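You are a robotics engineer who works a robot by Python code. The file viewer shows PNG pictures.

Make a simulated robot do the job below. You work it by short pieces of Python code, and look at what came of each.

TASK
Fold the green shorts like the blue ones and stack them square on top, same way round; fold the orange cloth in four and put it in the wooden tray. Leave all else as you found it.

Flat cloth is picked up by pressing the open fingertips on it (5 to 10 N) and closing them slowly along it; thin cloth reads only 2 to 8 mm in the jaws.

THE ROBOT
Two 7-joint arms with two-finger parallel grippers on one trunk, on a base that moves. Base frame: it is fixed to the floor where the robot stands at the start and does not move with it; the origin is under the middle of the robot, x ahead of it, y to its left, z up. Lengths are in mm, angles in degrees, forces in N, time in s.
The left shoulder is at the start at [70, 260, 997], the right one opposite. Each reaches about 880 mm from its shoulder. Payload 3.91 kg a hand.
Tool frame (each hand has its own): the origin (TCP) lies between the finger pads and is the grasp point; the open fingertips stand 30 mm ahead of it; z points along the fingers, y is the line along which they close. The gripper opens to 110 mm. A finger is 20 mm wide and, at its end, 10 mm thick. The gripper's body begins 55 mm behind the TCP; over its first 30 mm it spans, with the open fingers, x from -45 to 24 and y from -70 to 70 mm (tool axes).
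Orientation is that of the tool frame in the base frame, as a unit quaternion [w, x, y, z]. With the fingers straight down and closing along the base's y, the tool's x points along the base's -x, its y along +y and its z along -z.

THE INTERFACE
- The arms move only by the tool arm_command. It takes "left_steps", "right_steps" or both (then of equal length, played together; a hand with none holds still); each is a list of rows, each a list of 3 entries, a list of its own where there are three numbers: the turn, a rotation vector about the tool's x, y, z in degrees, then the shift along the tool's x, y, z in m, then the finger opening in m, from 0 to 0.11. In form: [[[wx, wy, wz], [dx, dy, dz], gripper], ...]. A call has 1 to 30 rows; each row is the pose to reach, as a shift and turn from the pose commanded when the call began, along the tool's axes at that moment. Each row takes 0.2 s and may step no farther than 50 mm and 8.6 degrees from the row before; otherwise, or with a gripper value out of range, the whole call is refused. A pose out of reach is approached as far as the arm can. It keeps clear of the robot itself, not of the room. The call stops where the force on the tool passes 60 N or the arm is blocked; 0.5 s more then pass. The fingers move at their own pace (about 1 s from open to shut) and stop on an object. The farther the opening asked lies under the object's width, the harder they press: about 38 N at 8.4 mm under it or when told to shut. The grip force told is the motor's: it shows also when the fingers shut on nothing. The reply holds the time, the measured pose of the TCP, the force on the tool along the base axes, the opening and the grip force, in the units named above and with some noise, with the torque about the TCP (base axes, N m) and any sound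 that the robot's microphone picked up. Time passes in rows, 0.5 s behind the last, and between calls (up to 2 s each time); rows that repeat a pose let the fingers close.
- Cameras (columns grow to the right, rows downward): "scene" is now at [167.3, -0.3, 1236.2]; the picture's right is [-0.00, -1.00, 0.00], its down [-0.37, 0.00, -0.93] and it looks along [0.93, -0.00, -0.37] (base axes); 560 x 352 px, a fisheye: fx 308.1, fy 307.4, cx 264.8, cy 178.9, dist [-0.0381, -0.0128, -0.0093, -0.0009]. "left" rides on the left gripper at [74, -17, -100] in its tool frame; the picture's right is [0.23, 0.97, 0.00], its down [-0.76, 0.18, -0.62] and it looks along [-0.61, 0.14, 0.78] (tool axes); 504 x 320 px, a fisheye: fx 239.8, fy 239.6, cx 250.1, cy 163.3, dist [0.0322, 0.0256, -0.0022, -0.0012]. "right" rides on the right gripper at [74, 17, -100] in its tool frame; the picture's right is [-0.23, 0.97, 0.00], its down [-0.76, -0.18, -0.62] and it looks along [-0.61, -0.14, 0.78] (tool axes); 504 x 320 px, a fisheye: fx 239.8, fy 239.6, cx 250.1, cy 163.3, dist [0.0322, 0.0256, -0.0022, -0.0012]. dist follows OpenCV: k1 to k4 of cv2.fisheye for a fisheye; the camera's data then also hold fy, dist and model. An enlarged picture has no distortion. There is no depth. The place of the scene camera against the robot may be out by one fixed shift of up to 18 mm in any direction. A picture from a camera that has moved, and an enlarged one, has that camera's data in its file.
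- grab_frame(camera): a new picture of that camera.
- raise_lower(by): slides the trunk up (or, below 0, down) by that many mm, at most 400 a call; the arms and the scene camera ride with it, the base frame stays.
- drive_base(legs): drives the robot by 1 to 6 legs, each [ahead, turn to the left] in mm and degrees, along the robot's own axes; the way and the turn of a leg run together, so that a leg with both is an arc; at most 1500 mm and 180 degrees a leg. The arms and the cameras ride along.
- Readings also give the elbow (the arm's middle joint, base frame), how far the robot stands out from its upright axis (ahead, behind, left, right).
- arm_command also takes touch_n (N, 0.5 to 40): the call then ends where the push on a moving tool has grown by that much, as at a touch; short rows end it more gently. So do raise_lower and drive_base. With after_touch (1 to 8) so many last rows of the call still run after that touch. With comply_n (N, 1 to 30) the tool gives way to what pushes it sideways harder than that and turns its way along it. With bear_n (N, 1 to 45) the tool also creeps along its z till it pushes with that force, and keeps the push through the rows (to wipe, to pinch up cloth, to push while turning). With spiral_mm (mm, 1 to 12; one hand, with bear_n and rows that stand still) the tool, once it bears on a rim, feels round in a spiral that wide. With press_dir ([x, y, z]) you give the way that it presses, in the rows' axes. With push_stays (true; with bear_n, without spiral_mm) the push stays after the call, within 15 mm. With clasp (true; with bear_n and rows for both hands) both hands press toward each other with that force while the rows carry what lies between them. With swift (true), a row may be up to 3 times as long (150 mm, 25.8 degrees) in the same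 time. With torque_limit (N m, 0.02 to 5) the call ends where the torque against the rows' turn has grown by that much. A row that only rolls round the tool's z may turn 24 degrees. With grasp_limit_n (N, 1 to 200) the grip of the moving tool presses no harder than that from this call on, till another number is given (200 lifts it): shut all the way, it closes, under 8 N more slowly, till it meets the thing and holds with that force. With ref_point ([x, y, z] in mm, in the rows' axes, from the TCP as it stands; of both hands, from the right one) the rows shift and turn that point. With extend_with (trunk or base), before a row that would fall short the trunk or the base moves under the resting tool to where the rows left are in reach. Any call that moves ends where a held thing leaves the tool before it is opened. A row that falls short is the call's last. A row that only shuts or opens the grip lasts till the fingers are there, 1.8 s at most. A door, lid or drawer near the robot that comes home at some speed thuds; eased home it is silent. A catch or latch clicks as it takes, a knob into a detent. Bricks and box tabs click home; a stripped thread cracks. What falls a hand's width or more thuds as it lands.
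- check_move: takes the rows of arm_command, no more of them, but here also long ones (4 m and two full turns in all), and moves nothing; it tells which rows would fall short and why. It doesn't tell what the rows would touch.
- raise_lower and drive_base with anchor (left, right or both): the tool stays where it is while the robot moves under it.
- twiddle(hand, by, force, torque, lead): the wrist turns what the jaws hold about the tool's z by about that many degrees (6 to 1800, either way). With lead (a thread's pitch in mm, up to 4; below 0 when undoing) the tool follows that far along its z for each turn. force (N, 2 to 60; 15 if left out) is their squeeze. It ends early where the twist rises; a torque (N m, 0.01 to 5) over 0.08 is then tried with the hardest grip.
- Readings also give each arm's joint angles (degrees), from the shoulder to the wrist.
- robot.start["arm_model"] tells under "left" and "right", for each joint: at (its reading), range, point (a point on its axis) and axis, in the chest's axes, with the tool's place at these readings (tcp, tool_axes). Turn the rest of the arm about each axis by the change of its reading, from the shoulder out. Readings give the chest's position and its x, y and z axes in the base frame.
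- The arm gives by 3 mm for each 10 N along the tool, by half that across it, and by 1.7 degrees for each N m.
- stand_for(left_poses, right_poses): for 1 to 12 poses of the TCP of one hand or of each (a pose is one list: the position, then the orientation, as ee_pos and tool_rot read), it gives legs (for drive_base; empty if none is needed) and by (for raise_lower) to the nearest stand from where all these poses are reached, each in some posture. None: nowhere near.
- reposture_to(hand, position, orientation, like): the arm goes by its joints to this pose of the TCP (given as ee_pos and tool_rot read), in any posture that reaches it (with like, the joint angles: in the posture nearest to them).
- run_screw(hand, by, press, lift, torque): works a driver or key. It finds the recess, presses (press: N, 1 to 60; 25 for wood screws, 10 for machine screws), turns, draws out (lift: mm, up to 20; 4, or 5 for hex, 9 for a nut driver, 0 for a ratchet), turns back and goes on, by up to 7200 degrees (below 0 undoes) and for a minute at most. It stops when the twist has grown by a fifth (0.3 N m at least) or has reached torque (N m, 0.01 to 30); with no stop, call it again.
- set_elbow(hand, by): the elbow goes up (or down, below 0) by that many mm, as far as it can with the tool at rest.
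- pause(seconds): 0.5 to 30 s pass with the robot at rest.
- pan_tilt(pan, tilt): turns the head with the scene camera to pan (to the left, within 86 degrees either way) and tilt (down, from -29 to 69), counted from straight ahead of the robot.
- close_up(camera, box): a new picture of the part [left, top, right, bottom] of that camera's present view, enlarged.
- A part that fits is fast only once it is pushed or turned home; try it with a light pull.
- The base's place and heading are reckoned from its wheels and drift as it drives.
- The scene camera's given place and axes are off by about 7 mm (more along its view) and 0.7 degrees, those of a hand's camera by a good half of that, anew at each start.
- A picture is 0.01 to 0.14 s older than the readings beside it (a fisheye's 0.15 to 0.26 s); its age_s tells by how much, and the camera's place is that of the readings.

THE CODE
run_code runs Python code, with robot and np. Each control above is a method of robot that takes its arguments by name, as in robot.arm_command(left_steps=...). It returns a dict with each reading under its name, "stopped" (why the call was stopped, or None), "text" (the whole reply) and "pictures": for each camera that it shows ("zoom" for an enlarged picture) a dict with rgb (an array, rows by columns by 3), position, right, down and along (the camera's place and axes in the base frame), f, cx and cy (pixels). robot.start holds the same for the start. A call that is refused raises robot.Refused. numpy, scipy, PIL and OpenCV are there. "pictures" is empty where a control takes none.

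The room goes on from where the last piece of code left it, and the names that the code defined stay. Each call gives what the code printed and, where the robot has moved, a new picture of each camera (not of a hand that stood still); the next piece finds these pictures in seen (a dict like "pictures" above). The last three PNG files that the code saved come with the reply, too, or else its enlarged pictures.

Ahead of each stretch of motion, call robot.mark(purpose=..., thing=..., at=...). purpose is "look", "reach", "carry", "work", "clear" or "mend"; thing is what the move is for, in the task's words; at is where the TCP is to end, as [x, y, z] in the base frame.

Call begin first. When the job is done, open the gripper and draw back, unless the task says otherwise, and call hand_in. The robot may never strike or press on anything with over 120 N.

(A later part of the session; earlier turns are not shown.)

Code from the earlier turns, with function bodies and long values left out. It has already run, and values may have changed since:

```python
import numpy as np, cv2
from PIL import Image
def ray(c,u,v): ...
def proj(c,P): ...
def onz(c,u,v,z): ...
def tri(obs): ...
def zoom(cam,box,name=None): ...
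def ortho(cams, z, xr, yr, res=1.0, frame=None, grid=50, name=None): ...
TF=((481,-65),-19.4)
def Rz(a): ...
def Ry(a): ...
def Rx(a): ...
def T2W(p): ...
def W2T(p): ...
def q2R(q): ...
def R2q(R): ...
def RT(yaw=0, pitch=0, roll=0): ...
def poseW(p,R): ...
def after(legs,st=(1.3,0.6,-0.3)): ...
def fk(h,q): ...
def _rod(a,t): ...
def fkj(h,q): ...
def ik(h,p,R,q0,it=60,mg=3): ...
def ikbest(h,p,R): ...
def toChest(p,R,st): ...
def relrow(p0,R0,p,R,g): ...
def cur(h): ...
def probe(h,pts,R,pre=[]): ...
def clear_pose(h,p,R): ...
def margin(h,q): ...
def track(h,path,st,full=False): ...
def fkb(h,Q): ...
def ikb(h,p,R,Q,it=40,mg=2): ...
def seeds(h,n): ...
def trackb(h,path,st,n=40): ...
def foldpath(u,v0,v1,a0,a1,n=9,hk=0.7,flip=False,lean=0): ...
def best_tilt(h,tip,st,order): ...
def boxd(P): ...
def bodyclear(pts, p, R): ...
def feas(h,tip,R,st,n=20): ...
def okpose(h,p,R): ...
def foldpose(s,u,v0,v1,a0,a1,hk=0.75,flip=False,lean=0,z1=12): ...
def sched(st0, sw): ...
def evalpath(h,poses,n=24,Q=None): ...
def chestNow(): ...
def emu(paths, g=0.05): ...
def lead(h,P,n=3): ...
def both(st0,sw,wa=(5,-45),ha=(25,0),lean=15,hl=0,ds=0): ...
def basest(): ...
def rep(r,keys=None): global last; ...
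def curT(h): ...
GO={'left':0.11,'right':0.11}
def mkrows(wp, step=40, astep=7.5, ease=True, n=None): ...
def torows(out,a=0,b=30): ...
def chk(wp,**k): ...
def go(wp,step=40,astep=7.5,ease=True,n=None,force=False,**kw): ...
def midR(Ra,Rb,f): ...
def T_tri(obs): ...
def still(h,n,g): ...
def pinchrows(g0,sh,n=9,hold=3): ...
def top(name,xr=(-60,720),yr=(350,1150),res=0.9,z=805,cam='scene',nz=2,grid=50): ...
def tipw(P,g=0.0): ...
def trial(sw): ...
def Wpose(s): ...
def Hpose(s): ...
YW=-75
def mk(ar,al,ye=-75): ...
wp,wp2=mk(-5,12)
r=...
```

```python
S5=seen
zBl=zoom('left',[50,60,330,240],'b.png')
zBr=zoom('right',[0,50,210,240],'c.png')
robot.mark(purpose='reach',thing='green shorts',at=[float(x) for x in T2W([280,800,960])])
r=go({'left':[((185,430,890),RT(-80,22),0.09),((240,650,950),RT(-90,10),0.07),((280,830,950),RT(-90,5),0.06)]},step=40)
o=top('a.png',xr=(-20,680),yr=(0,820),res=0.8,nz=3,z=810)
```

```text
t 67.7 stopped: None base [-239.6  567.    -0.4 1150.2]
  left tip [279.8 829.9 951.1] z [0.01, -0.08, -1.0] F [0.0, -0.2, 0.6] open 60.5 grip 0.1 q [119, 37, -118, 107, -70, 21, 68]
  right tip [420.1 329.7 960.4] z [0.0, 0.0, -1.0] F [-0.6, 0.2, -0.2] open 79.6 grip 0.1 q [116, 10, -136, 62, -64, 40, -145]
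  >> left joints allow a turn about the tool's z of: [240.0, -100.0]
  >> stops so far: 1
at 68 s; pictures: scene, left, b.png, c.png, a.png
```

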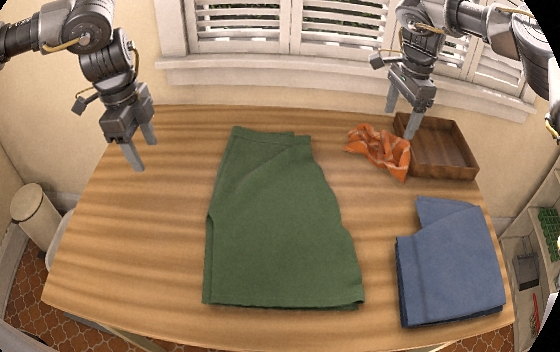

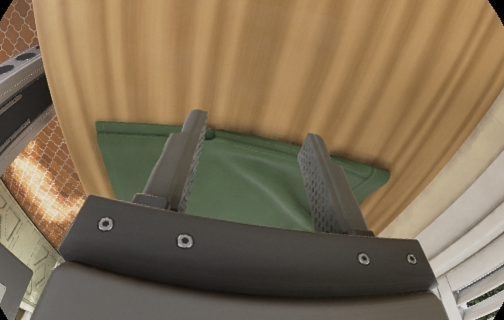

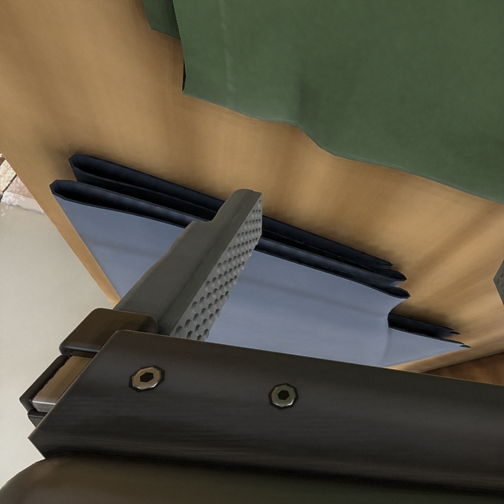

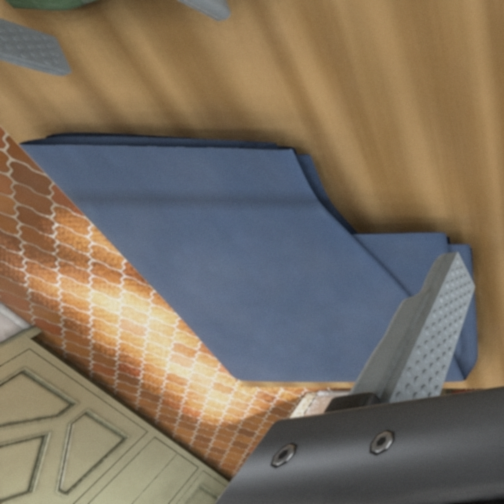

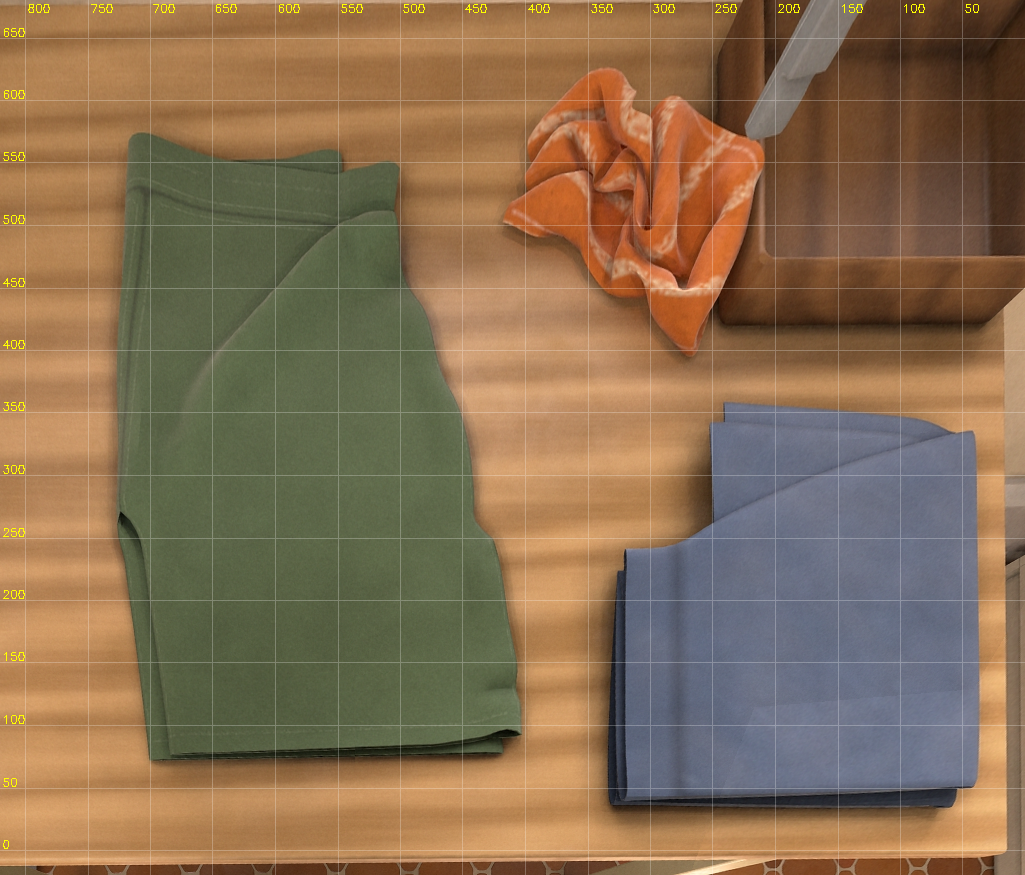

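```python
robot.mark(purpose='mend',thing='green shorts',at=[float(x) for x in T2W([455,712,840])])
r=go({'left':[((440,690,880),RT(-90,0),0.1),((455,672,825),RT(-90,0),0.1),((455,672,809),RT(-90,0),0.1)]},step=25)
r=robot.pause(seconds=0.5);rep(r)
zl=zoom('left',[60,0,440,230],'a.png')
```

```text
t 71.0 stopped: None base [-239.6  567.    -0.4 1151.2]
  left tip [454.6 672.  809.4] z [-0.01, -0.01, -1.0] F [0.0, 0.0, 0.9] open 100.2 grip 0.1 q [92, -12, -147, 27, -57, 50, 54]
  right tip [420.  329.5 960.4] z [0.0, 0.0, -1.0] F [-0.6, 0.5, -0.4] open 79.6 grip 0.1 q [116, 11, -136, 62, -64, 40, -145]
  >> left joints allow a turn about the tool's z of: [230.0, -120.0]
  >> stops so far: 1
t 71.5 stopped: None base [-239.6  567.    -0.4 1151.2]
  left tip [454.6 671.8 809.7] z [-0.01, -0.01, -1.0] F [0.1, 0.2, 0.5] open 100.2 grip 0.0 q [92, -12, -146, 27, -57, 50, 54]
  right tip [419.9 329.4 960.3] z [0.0, 0.0, -1.0] F [-0.8, 0.3, -0.5] open 79.6 grip 0.0 q [116, 11, -136, 62, -64, 40, -145]
  >> stops so far: 1
at 72 s; pictures: scene, left, a.png
```

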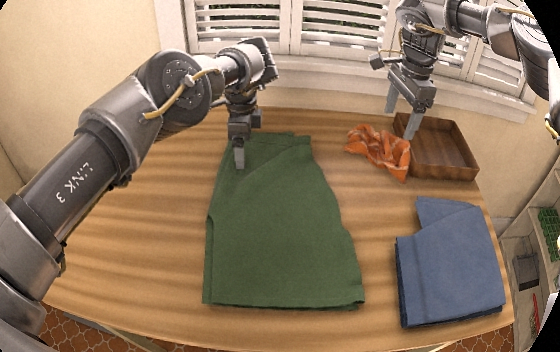

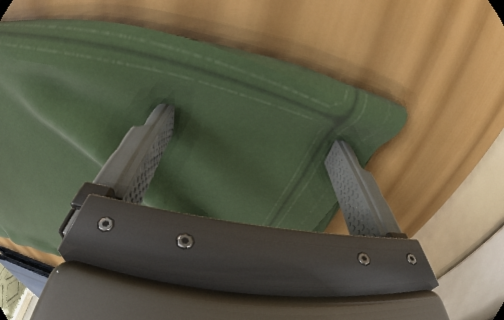

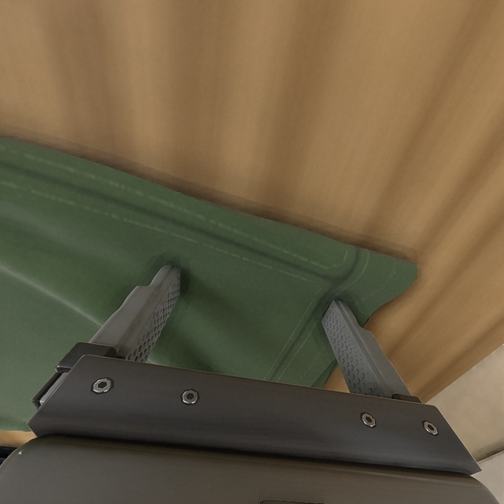

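```python
r=go({'left':[((455,707,809),RT(-86,0),0.1)]},step=7)
o=top('a.png',xr=(20,620),yr=(360,820),res=0.7,nz=2,z=810)
```

```text
t 73.4 stopped: None base [-239.6  567.    -0.4 1151.2]
  left tip [455.4 706.5 809. ] z [-0.0, 0.01, -1.0] F [-0.4, -1.1, 0.9] open 100.2 grip 0.0 q [93, -7, -141, 31, -61, 44, 52]
  right tip [419.9 329.3 960.4] z [0.0, 0.0, -1.0] F [-0.8, 0.5, -0.3] open 79.6 grip 0.0 q [116, 11, -136, 62, -64, 40, -145]
  >> left joints allow a turn about the tool's z of: [230.0, -130.0]
  >> stops so far: 1
at 73 s; pictures: scene, left, a.png
```

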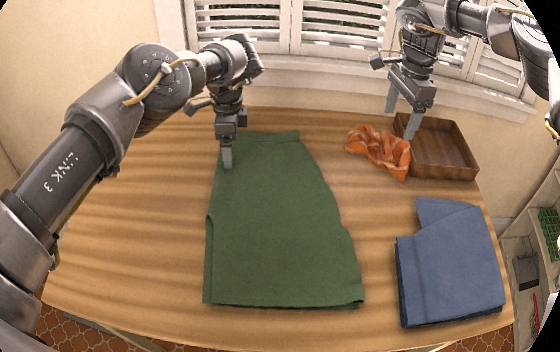

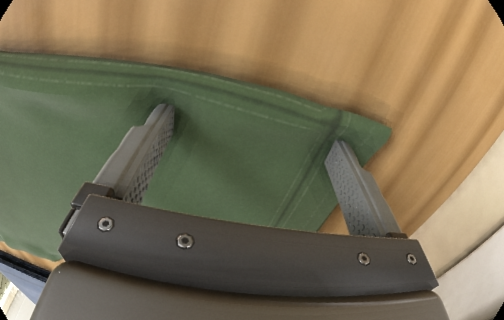

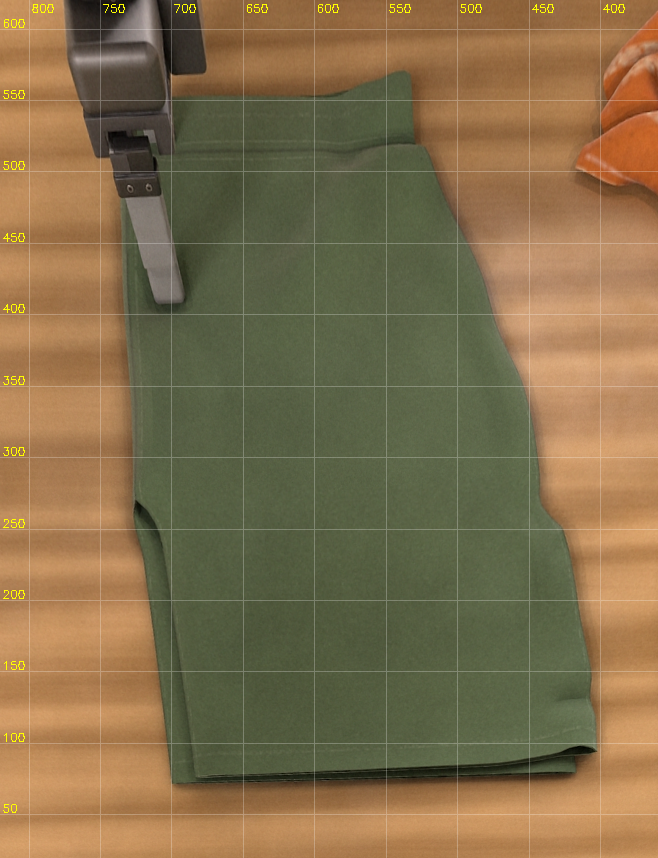

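```python
r=go({'left':[((455,719,809),RT(-86,0),0.1)]},step=7)
r=go({'left':[((450,719,835),RT(-86,0),0.1),((320,680,850),RT(-90,0),0.105),((190,660,832),RT(-90,0),0.11),((185,660,809),RT(-90,0),0.11)]},step=30)
if r and not r['stopped']:
    r=go({'left':[((184,677,809),RT(-90,0),0.11)]},step=7)
o=top('a.png',xr=(20,620),yr=(360,820),res=0.7,nz=2,z=810)
```

```text
t 74.5 stopped: None base [-239.6  567.    -0.4 1151.2]
  left tip [455.2 719.1 809. ] z [0.0, -0.0, -1.0] F [-0.2, -0.8, 1.0] open 100.2 grip 0.0 q [93, -5, -138, 33, -62, 41, 52]
  right tip [420.  329.2 960.4] z [0.0, 0.0, -1.0] F [-0.5, 0.2, -0.3] open 79.6 grip 0.0 q [116, 11, -136, 62, -64, 40, -145]
  >> left joints allow a turn about the tool's z of: [230.0, -130.0]
  >> stops so far: 1
t 77.5 stopped: None base [-239.6  567.    -0.4 1150.1]
  left tip [184.7 660.7 807.4] z [0.0, 0.0, -1.0] F [-0.3, 0.2, 0.5] open 107.2 grip 0.0 q [98, 13, -111, 117, -69, -2, 103]
  right tip [420.3 329.4 960.3] z [0.0, 0.0, -1.0] F [-0.7, 0.4, -0.2] open 79.6 grip 0.0 q [116, 10, -136, 62, -64, 41, -145]
  >> left joints allow a turn about the tool's z of: [280.0, -70.0]
  >> stops so far: 1
t 78.9 stopped: None base [-239.6  567.    -0.4 1150.1]
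  left tip [183.4 677.  809.2] z [0.0, 0.0, -1.0] F [0.1, 0.0, 0.5] open 107.2 grip 0.0 q [98, 15, -112, 119, -69, -3, 102]
  right tip [420.1 329.4 960.3] z [0.0, 0.0, -1.0] F [-0.7, 0.5, -0.3] open 79.6 grip 0.1 q [116, 10, -136, 62, -64, 41, -145]
  >> left joints allow a turn about the tool's z of: [280.0, -70.0]
  >> stops so far: 1
at 79 s; pictures: scene, left, a.png
```

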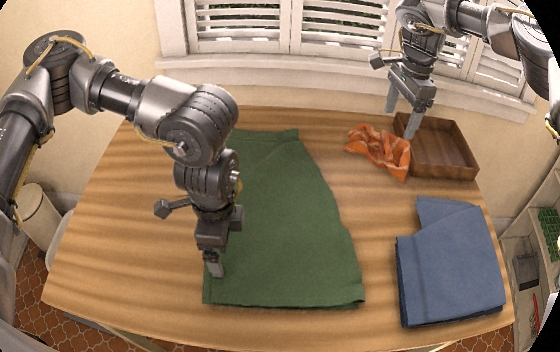

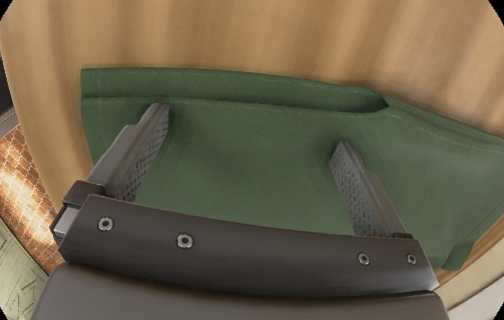

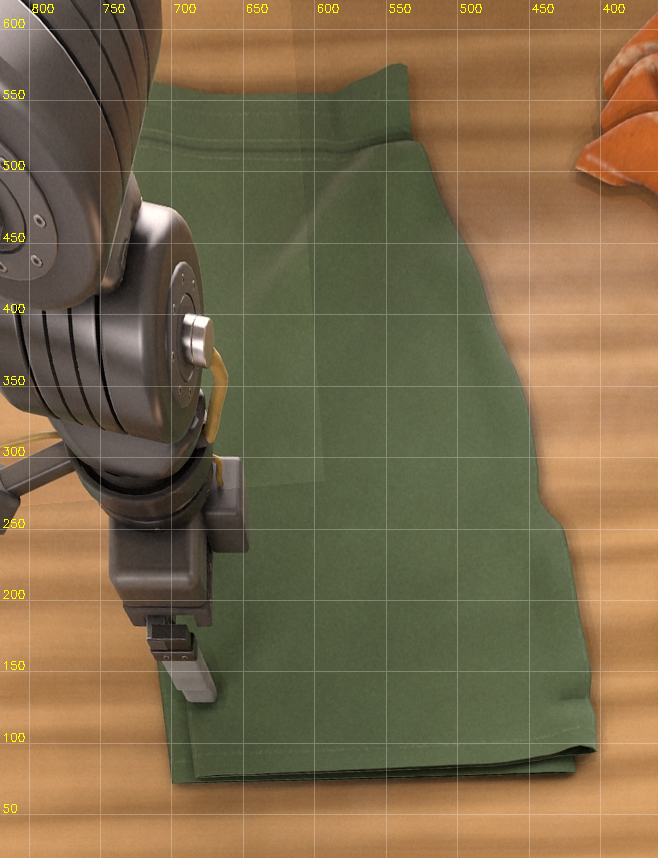

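```python
r=go({'left':[((184,675,806.3),RT(-90,0),0.11)]},n=2)
r=go({'left':[((183,691,806.3),RT(-90,0),0.11)]},step=6)
o=top('a.png',xr=(20,620),yr=(360,820),res=0.7,nz=2,z=810)
```

```text
t 79.5 stopped: None base [-239.6  567.    -0.4 1150.1]
  left tip [183.9 675.7 806.5] z [-0.01, -0.0, -1.0] F [0.1, 0.2, 0.9] open 107.2 grip 0.1 q [98, 15, -112, 118, -69, -2, 102]
  right tip [420.  329.5 960.3] z [0.0, 0.0, -1.0] F [-0.7, 0.5, -0.4] open 79.6 grip 0.0 q [116, 10, -136, 62, -64, 41, -145]
  >> left joints allow a turn about the tool's z of: [280.0, -70.0]
  >> stops so far: 1
t 80.7 stopped: None base [-239.6  567.    -0.4 1150.1]
  left tip [183.3 690.1 806.6] z [0.01, -0.0, -1.0] F [0.0, -0.6, 0.5] open 107.2 grip 0.0 q [98, 17, -112, 120, -69, -4, 100]
  right tip [420.  329.3 960.3] z [0.0, 0.0, -1.0] F [-0.4, 0.2, -0.4] open 79.6 grip 0.0 q [116, 10, -136, 62, -64, 41, -145]
  >> left joints allow a turn about the tool's z of: [270.0, -70.0]
  >> stops so far: 1
at 81 s; pictures: scene, left, a.png
```

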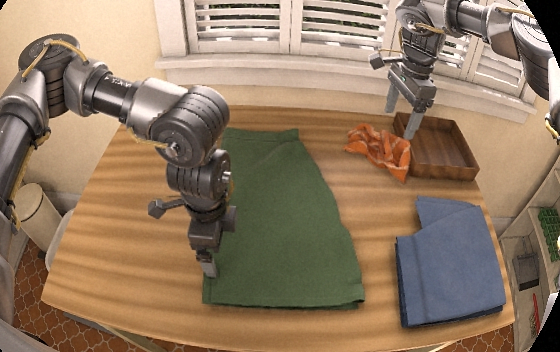

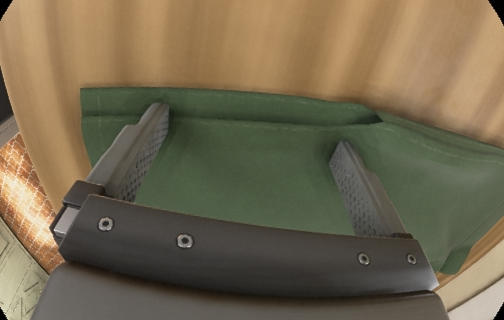

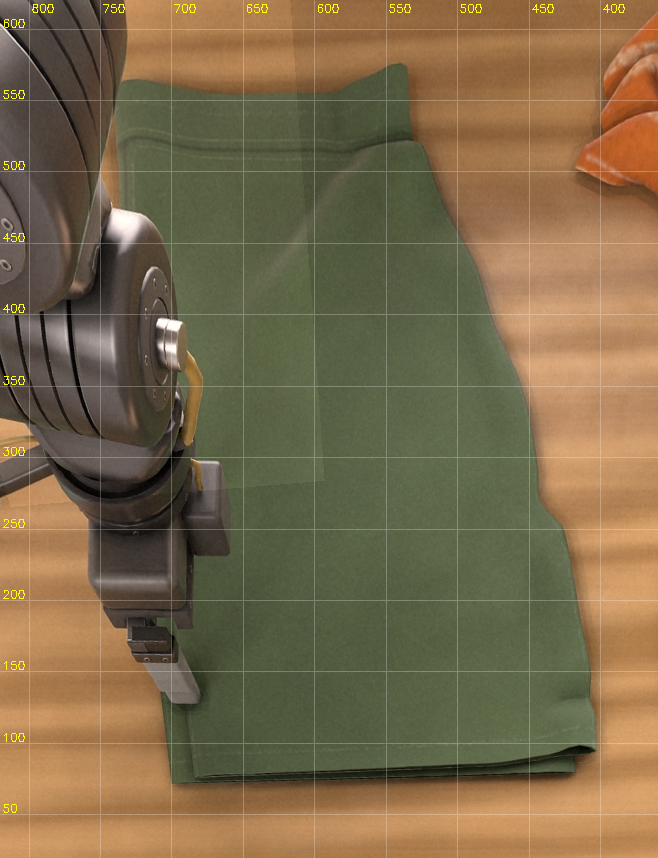

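```python
r=go({'left':[((183,680,811),RT(-90,0),0.11),((183,668,806),RT(-90,0),0.11)]},n=3,ease=False)
rows=still('left',4,0.11)+[[[0,0,0],[0.015*k/4,0,0],0.11] for k in range(1,5)]
r=robot.arm_command(left_steps=rows,bear_n=2);rep(r)
o=top('a.png',xr=(20,620),yr=(360,820),res=0.7,nz=2,z=810)
```

```text
t 81.9 stopped: None base [-239.6  567.    -0.4 1150.1]
  left tip [183.1 668.8 805.9] z [-0.0, -0.0, -1.0] F [0.0, 0.8, 1.3] open 107.2 grip 0.1 q [97, 14, -111, 118, -70, -2, 102]
  right tip [419.8 329.7 960.5] z [0.0, 0.0, -1.0] F [-0.4, 0.2, -0.2] open 79.6 grip 0.1 q [116, 10, -136, 62, -64, 41, -145]
  >> left joints allow a turn about the tool's z of: [280.0, -70.0]
  >> stops so far: 1
t 84.1 stopped: None base [-239.6  567.    -0.4 1150.1]
  left tip [183.  683.5 805.3] z [-0.0, -0.0, -1.0] F [0.1, -1.5, 2.3] open 107.2 grip 0.0 q [97, 16, -111, 119, -70, -3, 101]
  right tip [419.9 329.3 960.4] z [0.0, 0.0, -1.0] F [-0.2, 0.8, -0.1] open 79.6 grip 0.0 q [116, 10, -136, 62, -64, 41, -145]
  >> left joints allow a turn about the tool's z of: [270.0, -70.0]
  >> stops so far: 1
at 84 s; pictures: scene, left, a.png
```

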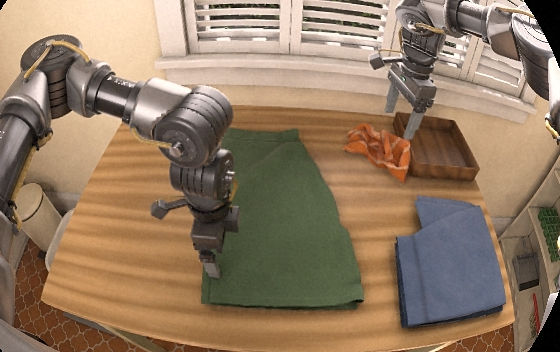

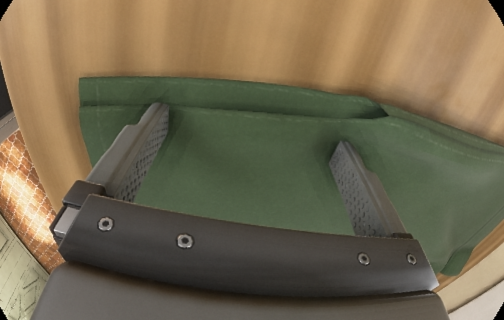

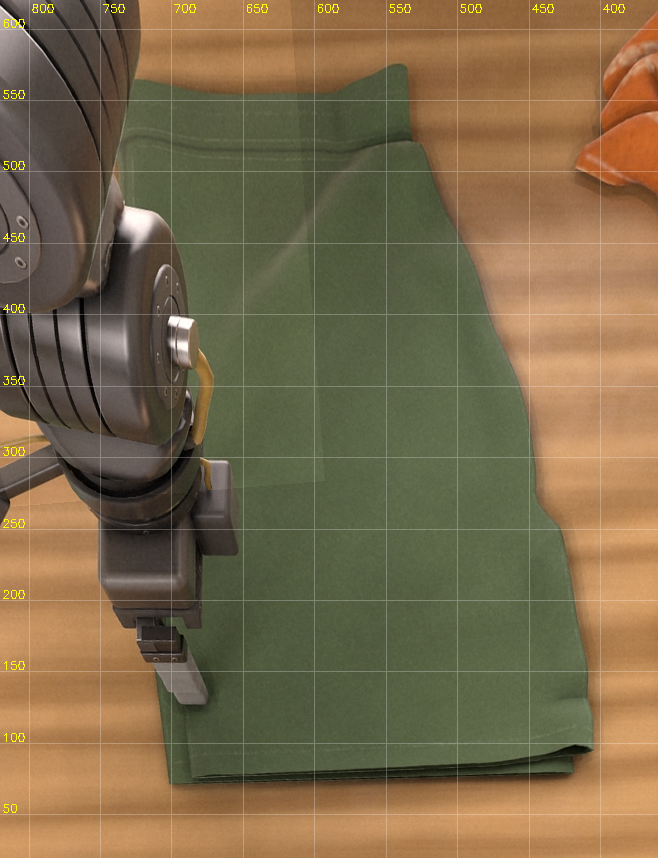

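```python
zSb=zoom('scene',[385,185,525,335],'a.png')
print('waist far top',T_tri([(zBr,294,150),(zBl,408,296)]))
print('hem far top',T_tri([(zBr,446,233),(zBl,466,346)]))
print('hem far low',T_tri([(zBr,470,245),(zBl,459,333)]))
for z in (825,830,835):
    print(z,'waist near',W2T(onz(zBl,51,186,z)),'waist far',W2T(onz(zBr,294,150,z)),W2T(onz(zBl,408,296,z)))
zg=zoom('left',[60,40,504,290],'b.png')
```

```text
waist far top (array([225.8, 330.8, 830.1]), array([0.7, 0.7]))
hem far top (array([325.8, 267.4, 831. ]), array([1.1, 1.1]))
hem far low (array([338.2, 243.2, 809.7]), array([0.2, 0.2]))
825 waist near [ 33.1 324.3 825. ] waist far [221.3 328.7 825. ] [231.5 321.8 825. ]
830 waist near [ 38.  334.3 830. ] waist far [225.  330.2 830. ] [225.8 331.8 830. ]
835 waist near [ 42.9 344.2 835. ] waist far [228.6 331.6 835. ] [220.1 341.9 835. ]
at 84 s; pictures: a.png, b.png
```

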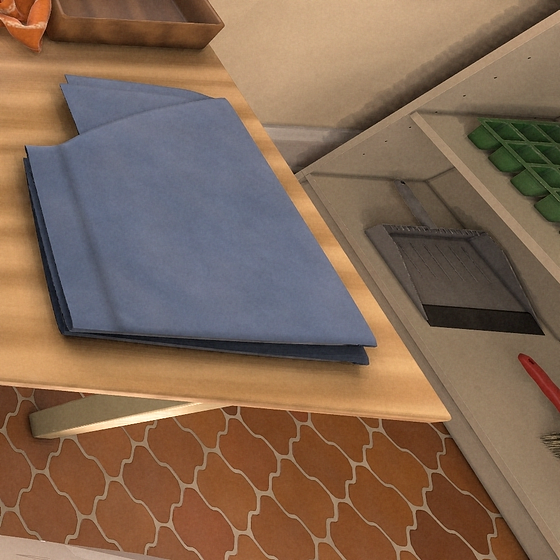

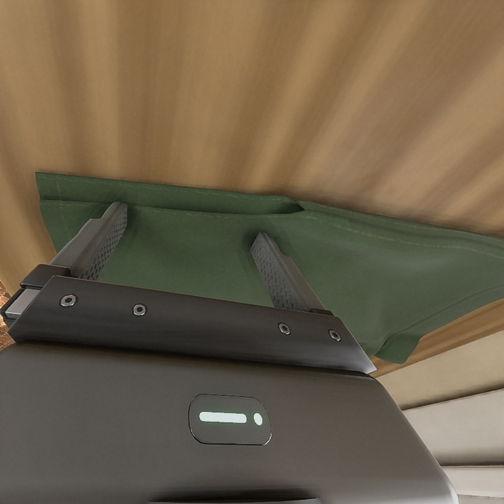

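```python
for nm,uv,z in (('waist near',(72,330),830),('waist far',(28,147),830),('crease far',(226,99),830),('crease near',(376,345),830),('hem far',(62,84),823),('low crease near',(368,363),808),('low waist near',(63,336),812),('table corner',(451,419),801),('low hem',(66,75),808)):
    print(nm,W2T(onz(zSb,*uv,z)))
print('shelf',W2T(onz(zSb,445,430,0)),W2T(onz(zSb,535,559,0)))
print('green hem in',W2T(onz(zg,36,172,803)),'crotch',W2T(onz(zg,303,207,808)))
ZB=831.
def laypose(h,s,flip,a0,a1):
    u=60 if h=='left' else 292
    v=335+(80-335)*s; z=ZB+275+(12-275)*s
    R=Rx(a0+(a1-a0)*s)@RT(180 if flip else 0)
    return np.array([u,v,z])-30*R[:,2],R
for st in ((-340,-60,25,1200),(-330,-120,25,1200),(-310,-140,35,1200),(-340,-40,15,1200),(-280,-180,40,1200),(-280,-180,30,1200)):
    out=[]
    for h,a0,a1 in (('left',0,20),('left',0,35),('right',40,45)):
        for fl in (False,True):
            e=evalpath(h,[toChest(*laypose(h,s,fl,a0,a1),st) for s in np.linspace(0,1,6)],30)
            out.append((h[0],a1,fl,int(e[0].max()),int(e[1][0,6]),int(e[1][-1,6])))
    print(st,out)
```

```text
waist near [ 35.7 329.9 830. ]
waist far [226.1 326.1 830. ]
crease far [316.9  61.2 830. ]
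crease near [ 46.   61.7 830. ]
hem far [329.9 256.6 823. ]
low crease near [ 36.2  56.9 808. ]
low waist near [ 34.5 331.2 812. ]
table corner [ -0.2   6.7 801. ]
low hem [358.5 237.7 808. ]
shelf [ 115.9 -807.     0. ] [ -75.4 -823.6    0. ]
green hem in [ 67.1 698.1 803. ] crotch [264.1 719.6 808. ]
(-340, -60, 25, 1200) [('l', 20, False, 32, 135, 168), ('l', 20, True, 26, -43, -5), ('l', 35, False, 95, 135, 168), ('l', 35, True, 90, -42, -3), ('r', 45, False, 0, 162, 145), ('r', 45, True, 0, 25, 0)]
(-330, -120, 25, 1200) [('l', 20, False, 18, 125, 168), ('l', 20, True, 0, -54, -4), ('l', 35, False, 61, 129, 168), ('l', 35, True, 53, -45, -2), ('r', 45, False, 17, -140, -168), ('r', 45, True, 3, 39, 7)]
(-310, -140, 35, 1200) [('l', 20, False, 15, 116, 166), ('l', 20, True, 15, -49, -13), ('l', 35, False, 78, 116, 168), ('l', 35, True, 78, -63, -10), ('r', 45, False, 0, 120, 147), ('r', 45, True, 0, 42, 5)]
(-340, -40, 15, 1200) [('l', 20, False, 51, 146, 168), ('l', 20, True, 0, -33, 6), ('l', 35, False, 85, 146, 168), ('l', 35, True, 59, -27, 6), ('r', 45, False, 23, 168, 148), ('r', 45, True, 7, 32, 4)]
(-280, -180, 40, 1200) [('l', 20, False, 5, 107, 164), ('l', 20, True, 5, -71, -15), ('l', 35, False, 68, 107, 168), ('l', 35, True, 69, -68, -12), ('r', 45, False, 0, 151, 155), ('r', 45, True, 0, 43, 7)]
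(-280, -180, 30, 1200) [('l', 20, False, 22, 123, 168), ('l', 20, True, 0, -61, -2), ('l', 35, False, 50, 116, 168), ('l', 35, True, 32, -63, 0), ('r', 45, False, 3, -135, -167), ('r', 45, True, 3, 44, 12)]
at 84 s; pictures: none, as the robot has not moved
```

```python
robot.mark(purpose='reach',thing='green shorts',at=[float(x) for x in T2W([268,695,836])])
wp={'left':[((185,686,835),RT(-95),0.11),((215,720,880),RT(-150),0.09),((250,720,885),RT(-210),0.07),((268,697,850),RT(-270),0.06)],
    'right':[((410,335,960),RT(-85),0.08),((360,370,945),RT(-148),0.07),((305,420,910),RT(-210),0.065),((268,478,850),RT(-270),0.06)]}
r=go(wp,step=30,astep=8)
```

```text
NOT RUN 27 left hand would fall short: row 27 (row 27: joint 5, 7 at its end (1 is at the shoulder); short by 1.0 mm and 89.0 degrees; another posture of the arm reaches the last pose; with extend_with the robot looks for a place from which the rows are in reach)
right hand would fall short: row 25, 26, 27 (row 25: joint 3, 7 at its end (1 is at the shoulder); short by 3.0 mm and 98.0 degrees; another posture of the arm reaches the last pose; with extend_with the robot looks for a place from which the rows are in reach)
at 84 s; pictures: scene
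```

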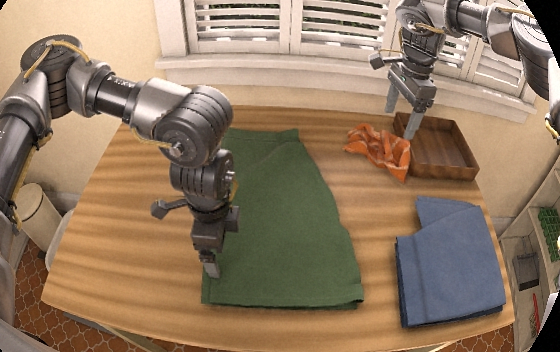

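```python
def unwrap(rows):
    prev=np.zeros(3)
    for r_ in rows:
        w=np.array(r_[0]);n=np.linalg.norm(w)
        if n>90:
            w2=w/n*(n-360)
            if np.linalg.norm(w2-prev)<np.linalg.norm(w-prev):w=w2
        r_[0]=[float(x) for x in w];prev=w
    return rows
def torows(out,a=0,b=30):
    kw={}
    for h,l in out.items():
        p0,R0=cur(h);kw[h+'_steps']=unwrap([relrow(p0,R0,p,R,min(0.11,max(0,g))) for p,R,g in l[a:b]])
    return kw
def emu(paths,g=0.05):
    cp,A=chestNow();kw={}
    for h,ps in paths.items():
        p0,R0=cur(h);kw[h+'_steps']=unwrap([relrow(p0,R0,cp+A@p,A@R,g) for p,R in ps])
    return robot.check_move(**kw)['text']
r=go(wp,step=30,astep=8)
```

```text
t 90.2 stopped: None base [-239.6  567.    -0.4 1149.6]
  left tip [267.8 697.1 849.2] z [0.0, 0.01, -1.0] F [0.2, -0.3, 0.2] open 59.7 grip 0.1 q [109, 14, -122, 104, -60, 11, -92]
  right tip [268.1 477.7 849.6] z [-0.0, -0.01, -1.0] F [-0.8, 0.3, -0.5] open 60.5 grip 0.0 q [103, 10, -112, 98, -70, 10, 87]
  >> left joints allow a turn about the tool's z of: [80.0, -270.0]
  >> right joints allow a turn about the tool's z of: [80.0, -270.0]
  >> stops so far: 1
at 90 s; pictures: scene, right, left
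```

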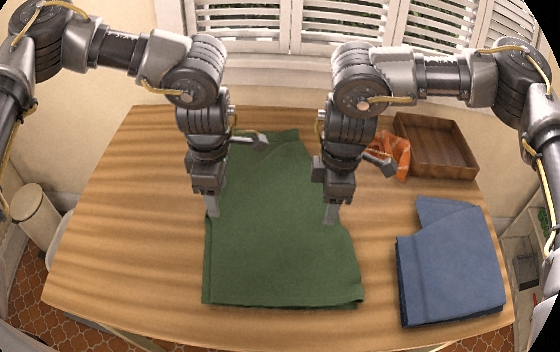

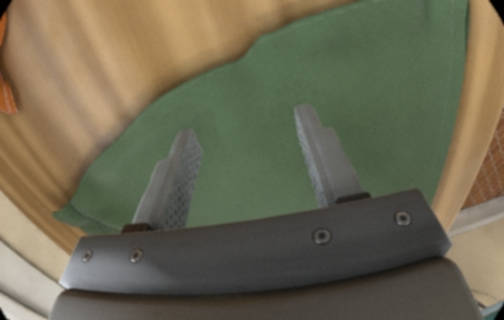

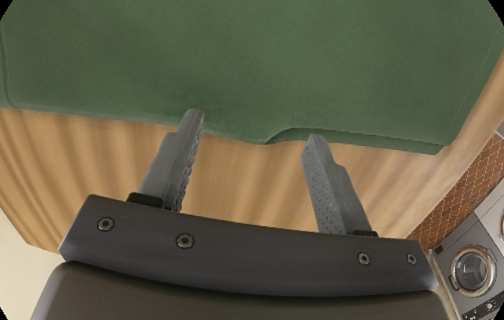

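```python
o1=ortho([seen['left']],806,(40,580),(600,780),0.7,frame=TF)
o2=ortho([seen['right']],806,(40,580),(390,570),0.7,frame=TF)
Image.fromarray(np.hstack([o1,o2])).save('a.png')
# emulate: lift, swing round, lay down from the stand at the table's right corner
def pair(c,ang,z,tl=0,tr=0,sep=217):
    # c centre (u,v); ang: 0 = line along v (left hand at +v), 90 = left hand near
    d=Rz(ang)@np.array([0,1.,0]);out={}
    for h,sg,t in (('left',1,tl),('right',-1,tr)):
        R=Rz(ang)@Ry(-t)@RT(90);tip=np.array([c[0],c[1],z])+sg*sep/2*d;out[h]=(tip,R)
    return out
def emuseq(seq):
    P={'left':[],'right':[]}
    for pr,st in seq:
        for h in P:P[h].append(toChest(pr[h][0]-30*pr[h][1][:,2],pr[h][1],st))
    t=emu(P,g=0.06);return ' | '.join(x.split(' degrees')[0] for x in t.split('\n'))
st0=basest()
for st1,tl,tr in (((-330,-110,22,1200),20,40),((-330,-90,20,1250),20,45),((-320,-130,28,1250),20,45),((-330,-70,22,1200),15,45)):
    stA=st0[:3]+(st1[3],)
    seq=[(pair((268,587),0,900),st0),(pair((268,587),0,1050),st0),(pair((268,587),0,1150),stA)]
    seq+=[(pair((200,250),45,1150,0,10),st1),(pair((178,335),70,1140,0,25),st1)]
    seq+=[(pair((176,335-255*s),90,ZB+275-263*s,tl*s,tr),st1) for s in np.linspace(0,1,7)]
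    print(st1,emuseq(seq))
```

```text
(-330, -110, 22, 1200) right hand would fall short: row 4, 5, 6 (row 4: the arm would meet the robot's body; short by 20.0 mm and 2.0
(-330, -90, 20, 1250) right hand would fall short: row 5 (row 5: the arm would meet the robot's body; short by 78.0 mm and 20.0
(-320, -130, 28, 1250) every row is in reach
(-330, -70, 22, 1200) every row is in reach
at 90 s; pictures: scene, a.png
```

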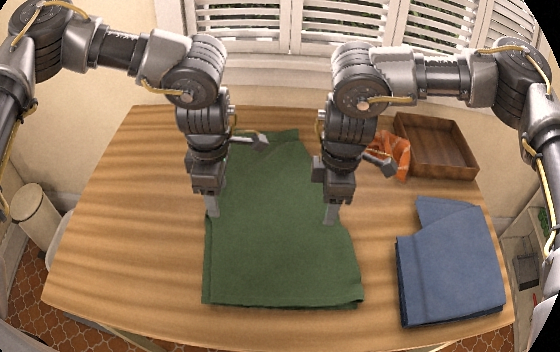

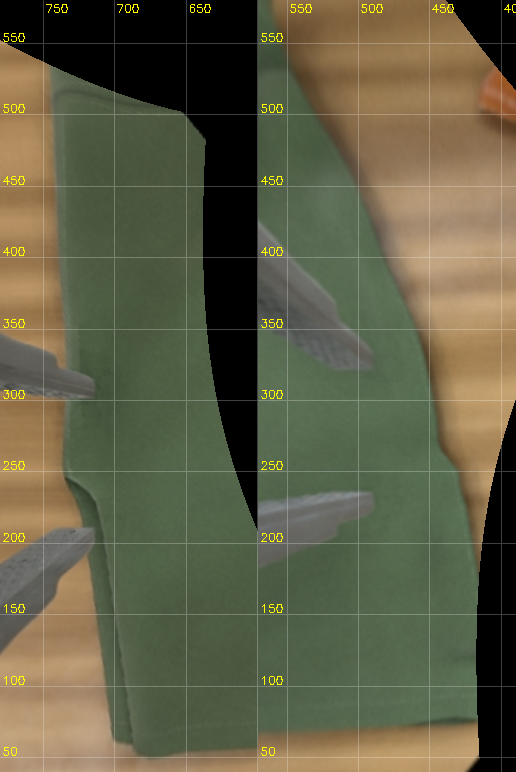

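```python
r=go({'left':[((264,699,812),RT(92.5),0.06)],'right':[((273,478,812),RT(92.5),0.06)]},step=18)
r=robot.arm_command(left_steps=still('left',7,0.06),right_steps=still('right',7,0.06),bear_n=8);rep(r)
if min(r['left_contact_force'][2],r['right_contact_force'][2])>4.5:
    r=robot.arm_command(left_steps=pinchrows(0.06,0,11),right_steps=pinchrows(0.06,0,11),bear_n=8);rep(r)
    GO['left']=GO['right']=0.0
o=top('a.png',xr=(20,620),yr=(360,820),res=0.7,nz=2,z=810)
```

```text
t 91.6 stopped: None base [-239.6  567.    -0.4 1149.7]
  left tip [264.6 698.7 812.2] z [-0.0, 0.0, -1.0] F [0.2, -0.1, 0.3] open 59.7 grip 0.0 q [104, 14, -123, 103, -58, 7, -91]
  right tip [272.9 478.4 812.2] z [-0.0, -0.0, -1.0] F [-0.5, 0.8, -0.4] open 60.5 grip 0.1 q [99, 9, -114, 95, -67, 7, 83]
  >> left joints allow a turn about the tool's z of: [90.0, -270.0]
  >> right joints allow a turn about the tool's z of: [90.0, -270.0]
  >> stops so far: 1
t 93.3 stopped: None base [-239.6  567.    -0.4 1149.7]
  left tip [264.  697.9 804.7] z [0.01, 0.0, -1.0] F [0.3, -0.4, 6.9] open 59.7 grip 0.0 q [104, 14, -124, 103, -58, 6, -91]
  right tip [272.8 478.3 804.8] z [0.0, 0.0, -1.0] F [-0.5, -0.1, 7.5] open 60.5 grip 0.0 q [98, 9, -114, 95, -67, 6, 82]
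  >> left joints allow a turn about the tool's z of: [90.0, -270.0]
  >> right joints allow a turn about the tool's z of: [90.0, -260.0]
  >> stops so far: 1
t 101.3 stopped: None base [-239.6  567.    -0.4 1149.7]
  left tip [263.3 698.  805.3] z [-0.0, -0.01, -1.0] F [-0.4, -1.7, 8.2] open 9.0 grip 13.8 q [103, 15, -123, 103, -58, 6, -91]
  right tip [273.  479.2 806.5] z [0.0, 0.01, -1.0] F [0.7, 1.2, 7.9] open 8.6 grip 13.6 q [98, 9, -114, 95, -67, 6, 82]
  >> left joints allow a turn about the tool's z of: [90.0, -270.0]
  >> right joints allow a turn about the tool's z of: [90.0, -260.0]
  >> stops so far: 1
at 101 s; pictures: scene, right, left, a.png
```

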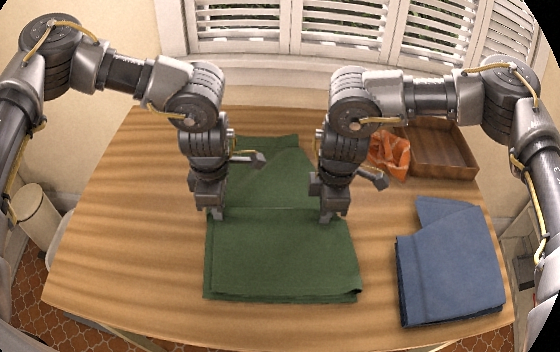

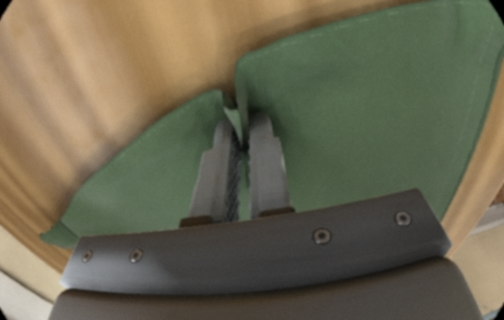

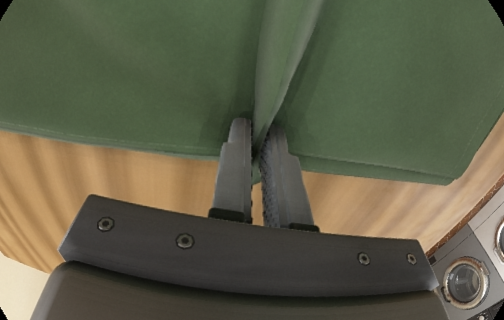

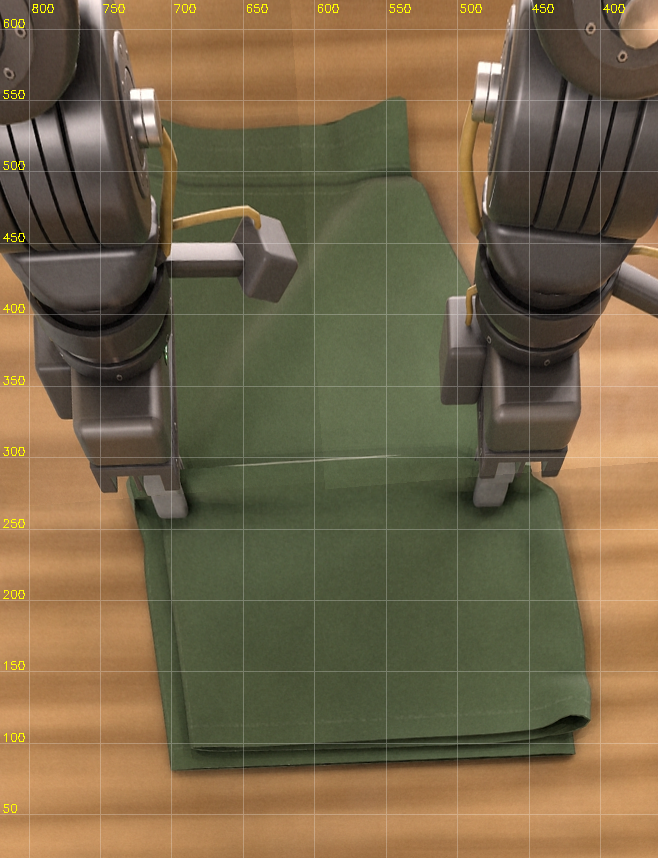

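```python
a=zoom('right',[190,40,300,150]);b=zoom('scene',[195,265,255,315]);c_=zoom('scene',[315,265,375,315]);d=zoom('left',[200,100,320,220])
Image.fromarray(np.hstack([a['rgb'],d['rgb']])).save('a.png')
Image.fromarray(np.hstack([b['rgb'],c_['rgb']])).save('b.png')
e=zoom('right',[20,170,120,270],'c.png')
```

```text
at 101 s; pictures: a.png, b.png, c.png
```

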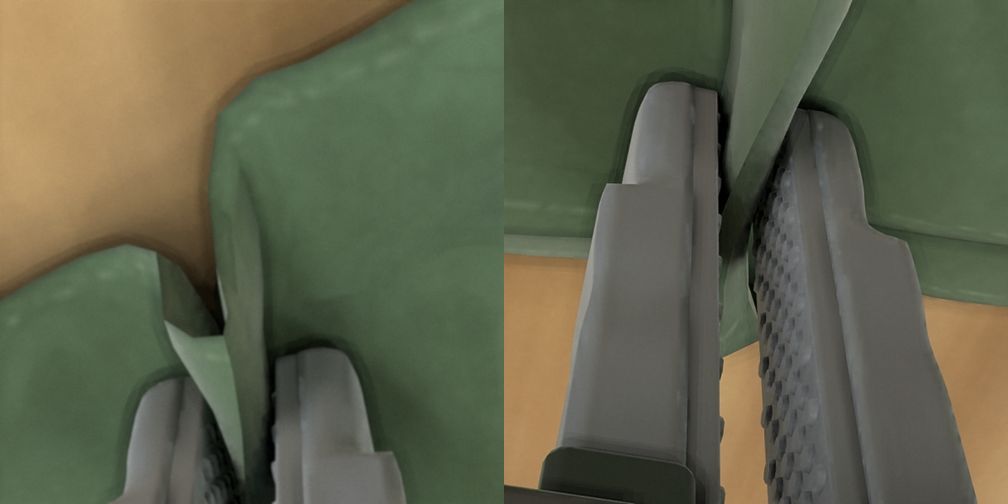

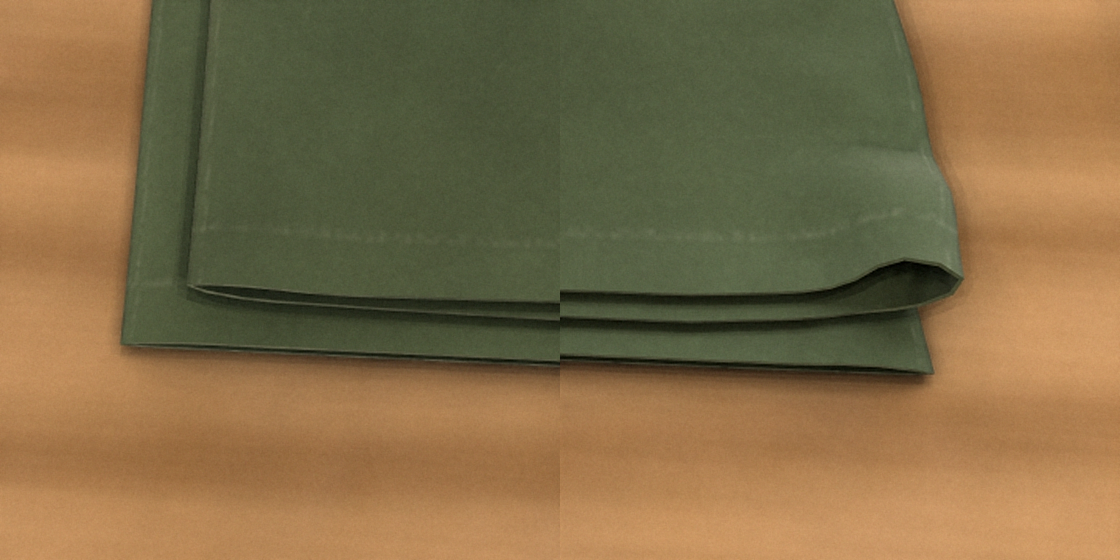

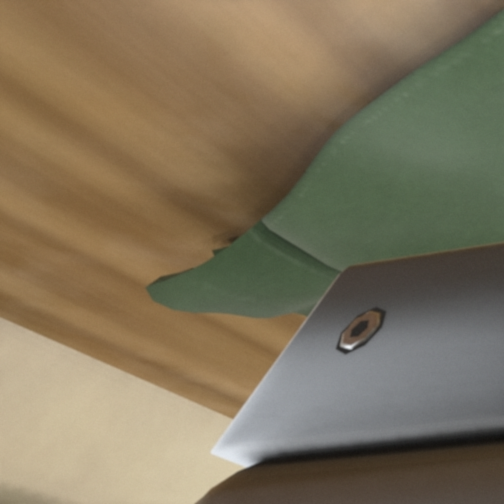

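```python
robot.mark(purpose='carry',thing='green shorts',at=[float(x) for x in T2W([67,80,870])])
r=go({'left':[((263.5,698,875),RT(92.5),0.0)],'right':[((273,478.5,876),RT(92.5),0.0)]},step=14)
a=zoom('right',[150,0,350,200],'a.png');b=zoom('scene',[185,140,375,320],'b.png')
```

```text
t 103.1 stopped: None base [-239.6  567.    -0.4 1149.6]
  left tip [264.3 698.  872. ] z [-0.01, 0.0, -1.0] F [-0.3, -0.9, -0.7] open 8.6 grip 14.1 q [111, 16, -120, 106, -62, 13, -90]
  right tip [273.1 477.7 872.7] z [-0.0, -0.0, -1.0] F [-0.3, 1.1, -1.0] open 8.2 grip 12.3 q [104, 10, -109, 98, -72, 12, 84]
  >> left joints allow a turn about the tool's z of: [90.0, -260.0]
  >> right joints allow a turn about the tool's z of: [90.0, -270.0]
  >> stops so far: 1
at 103 s; pictures: scene, right, left, a.png, b.png
```

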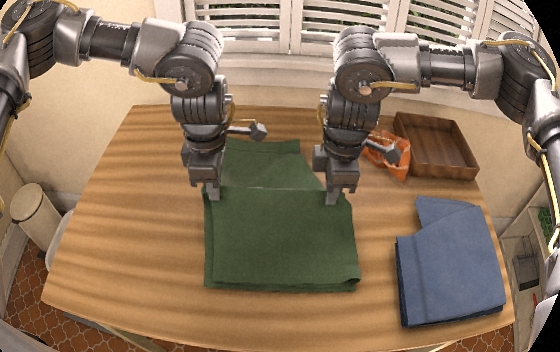

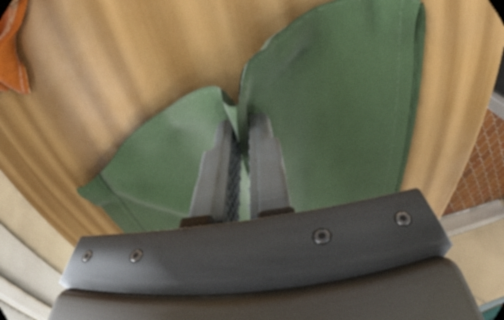

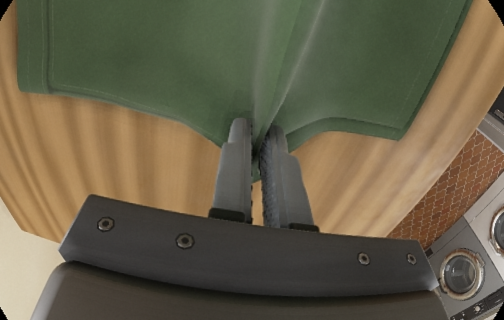

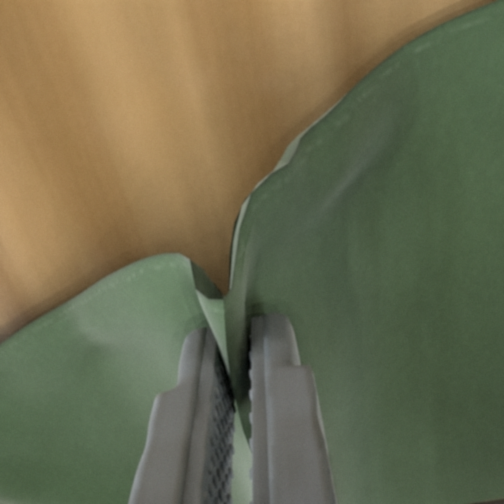

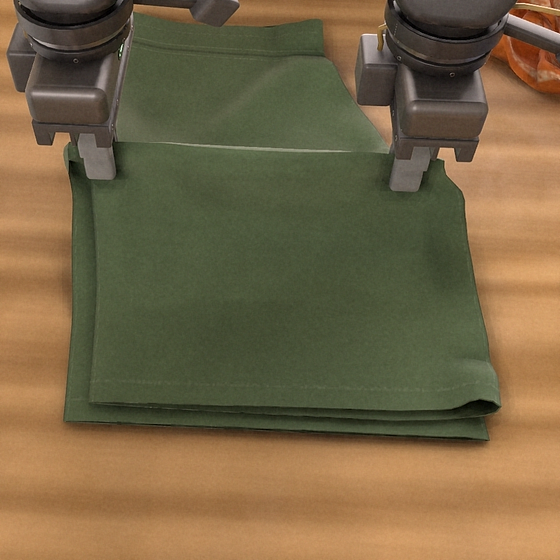

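```python
r=go({'left':[((263.5,698,1060),RT(92.5),0.0)],'right':[((273,478.5,1060),RT(92.5),0.0)]},step=22)
if r and not r['stopped']:
    rep(robot.raise_lower(by=85))
b=zoom('scene',[165,100,395,330],'b.png')
```

```text
t 105.9 stopped: None base [-239.6  567.    -0.4 1150.4]
  left tip [ 263.   698.3 1059. ] z [0.01, 0.0, -1.0] F [0.1, -0.5, -1.0] open 8.6 grip 13.4 q [130, 16, -113, 101, -72, 36, -95]
  right tip [ 272.5  478.8 1059.6] z [-0.0, -0.0, -1.0] F [-0.6, 0.9, -1.4] open 8.2 grip 12.7 q [130, 8, -114, 94, -70, 38, 81]
  >> left joints allow a turn about the tool's z of: [80.0, -260.0]
  >> right joints allow a turn about the tool's z of: [90.0, -270.0]
  >> stops so far: 1
t 107.8 stopped: None base [-239.6  567.    -0.4 1236. ]
  left tip [ 263.   697.5 1143.5] z [0.0, 0.0, -1.0] F [-0.1, -0.3, -1.1] open 8.6 grip 13.9 q [131, 16, -114, 102, -71, 36, -94]
  right tip [ 273.4  478.9 1143.9] z [-0.0, -0.0, -1.0] F [-0.3, 0.7, -1.6] open 8.2 grip 12.3 q [130, 8, -114, 94, -70, 38, 81]
  >> stops so far: 1
at 109 s; pictures: scene, right, left, b.png
```

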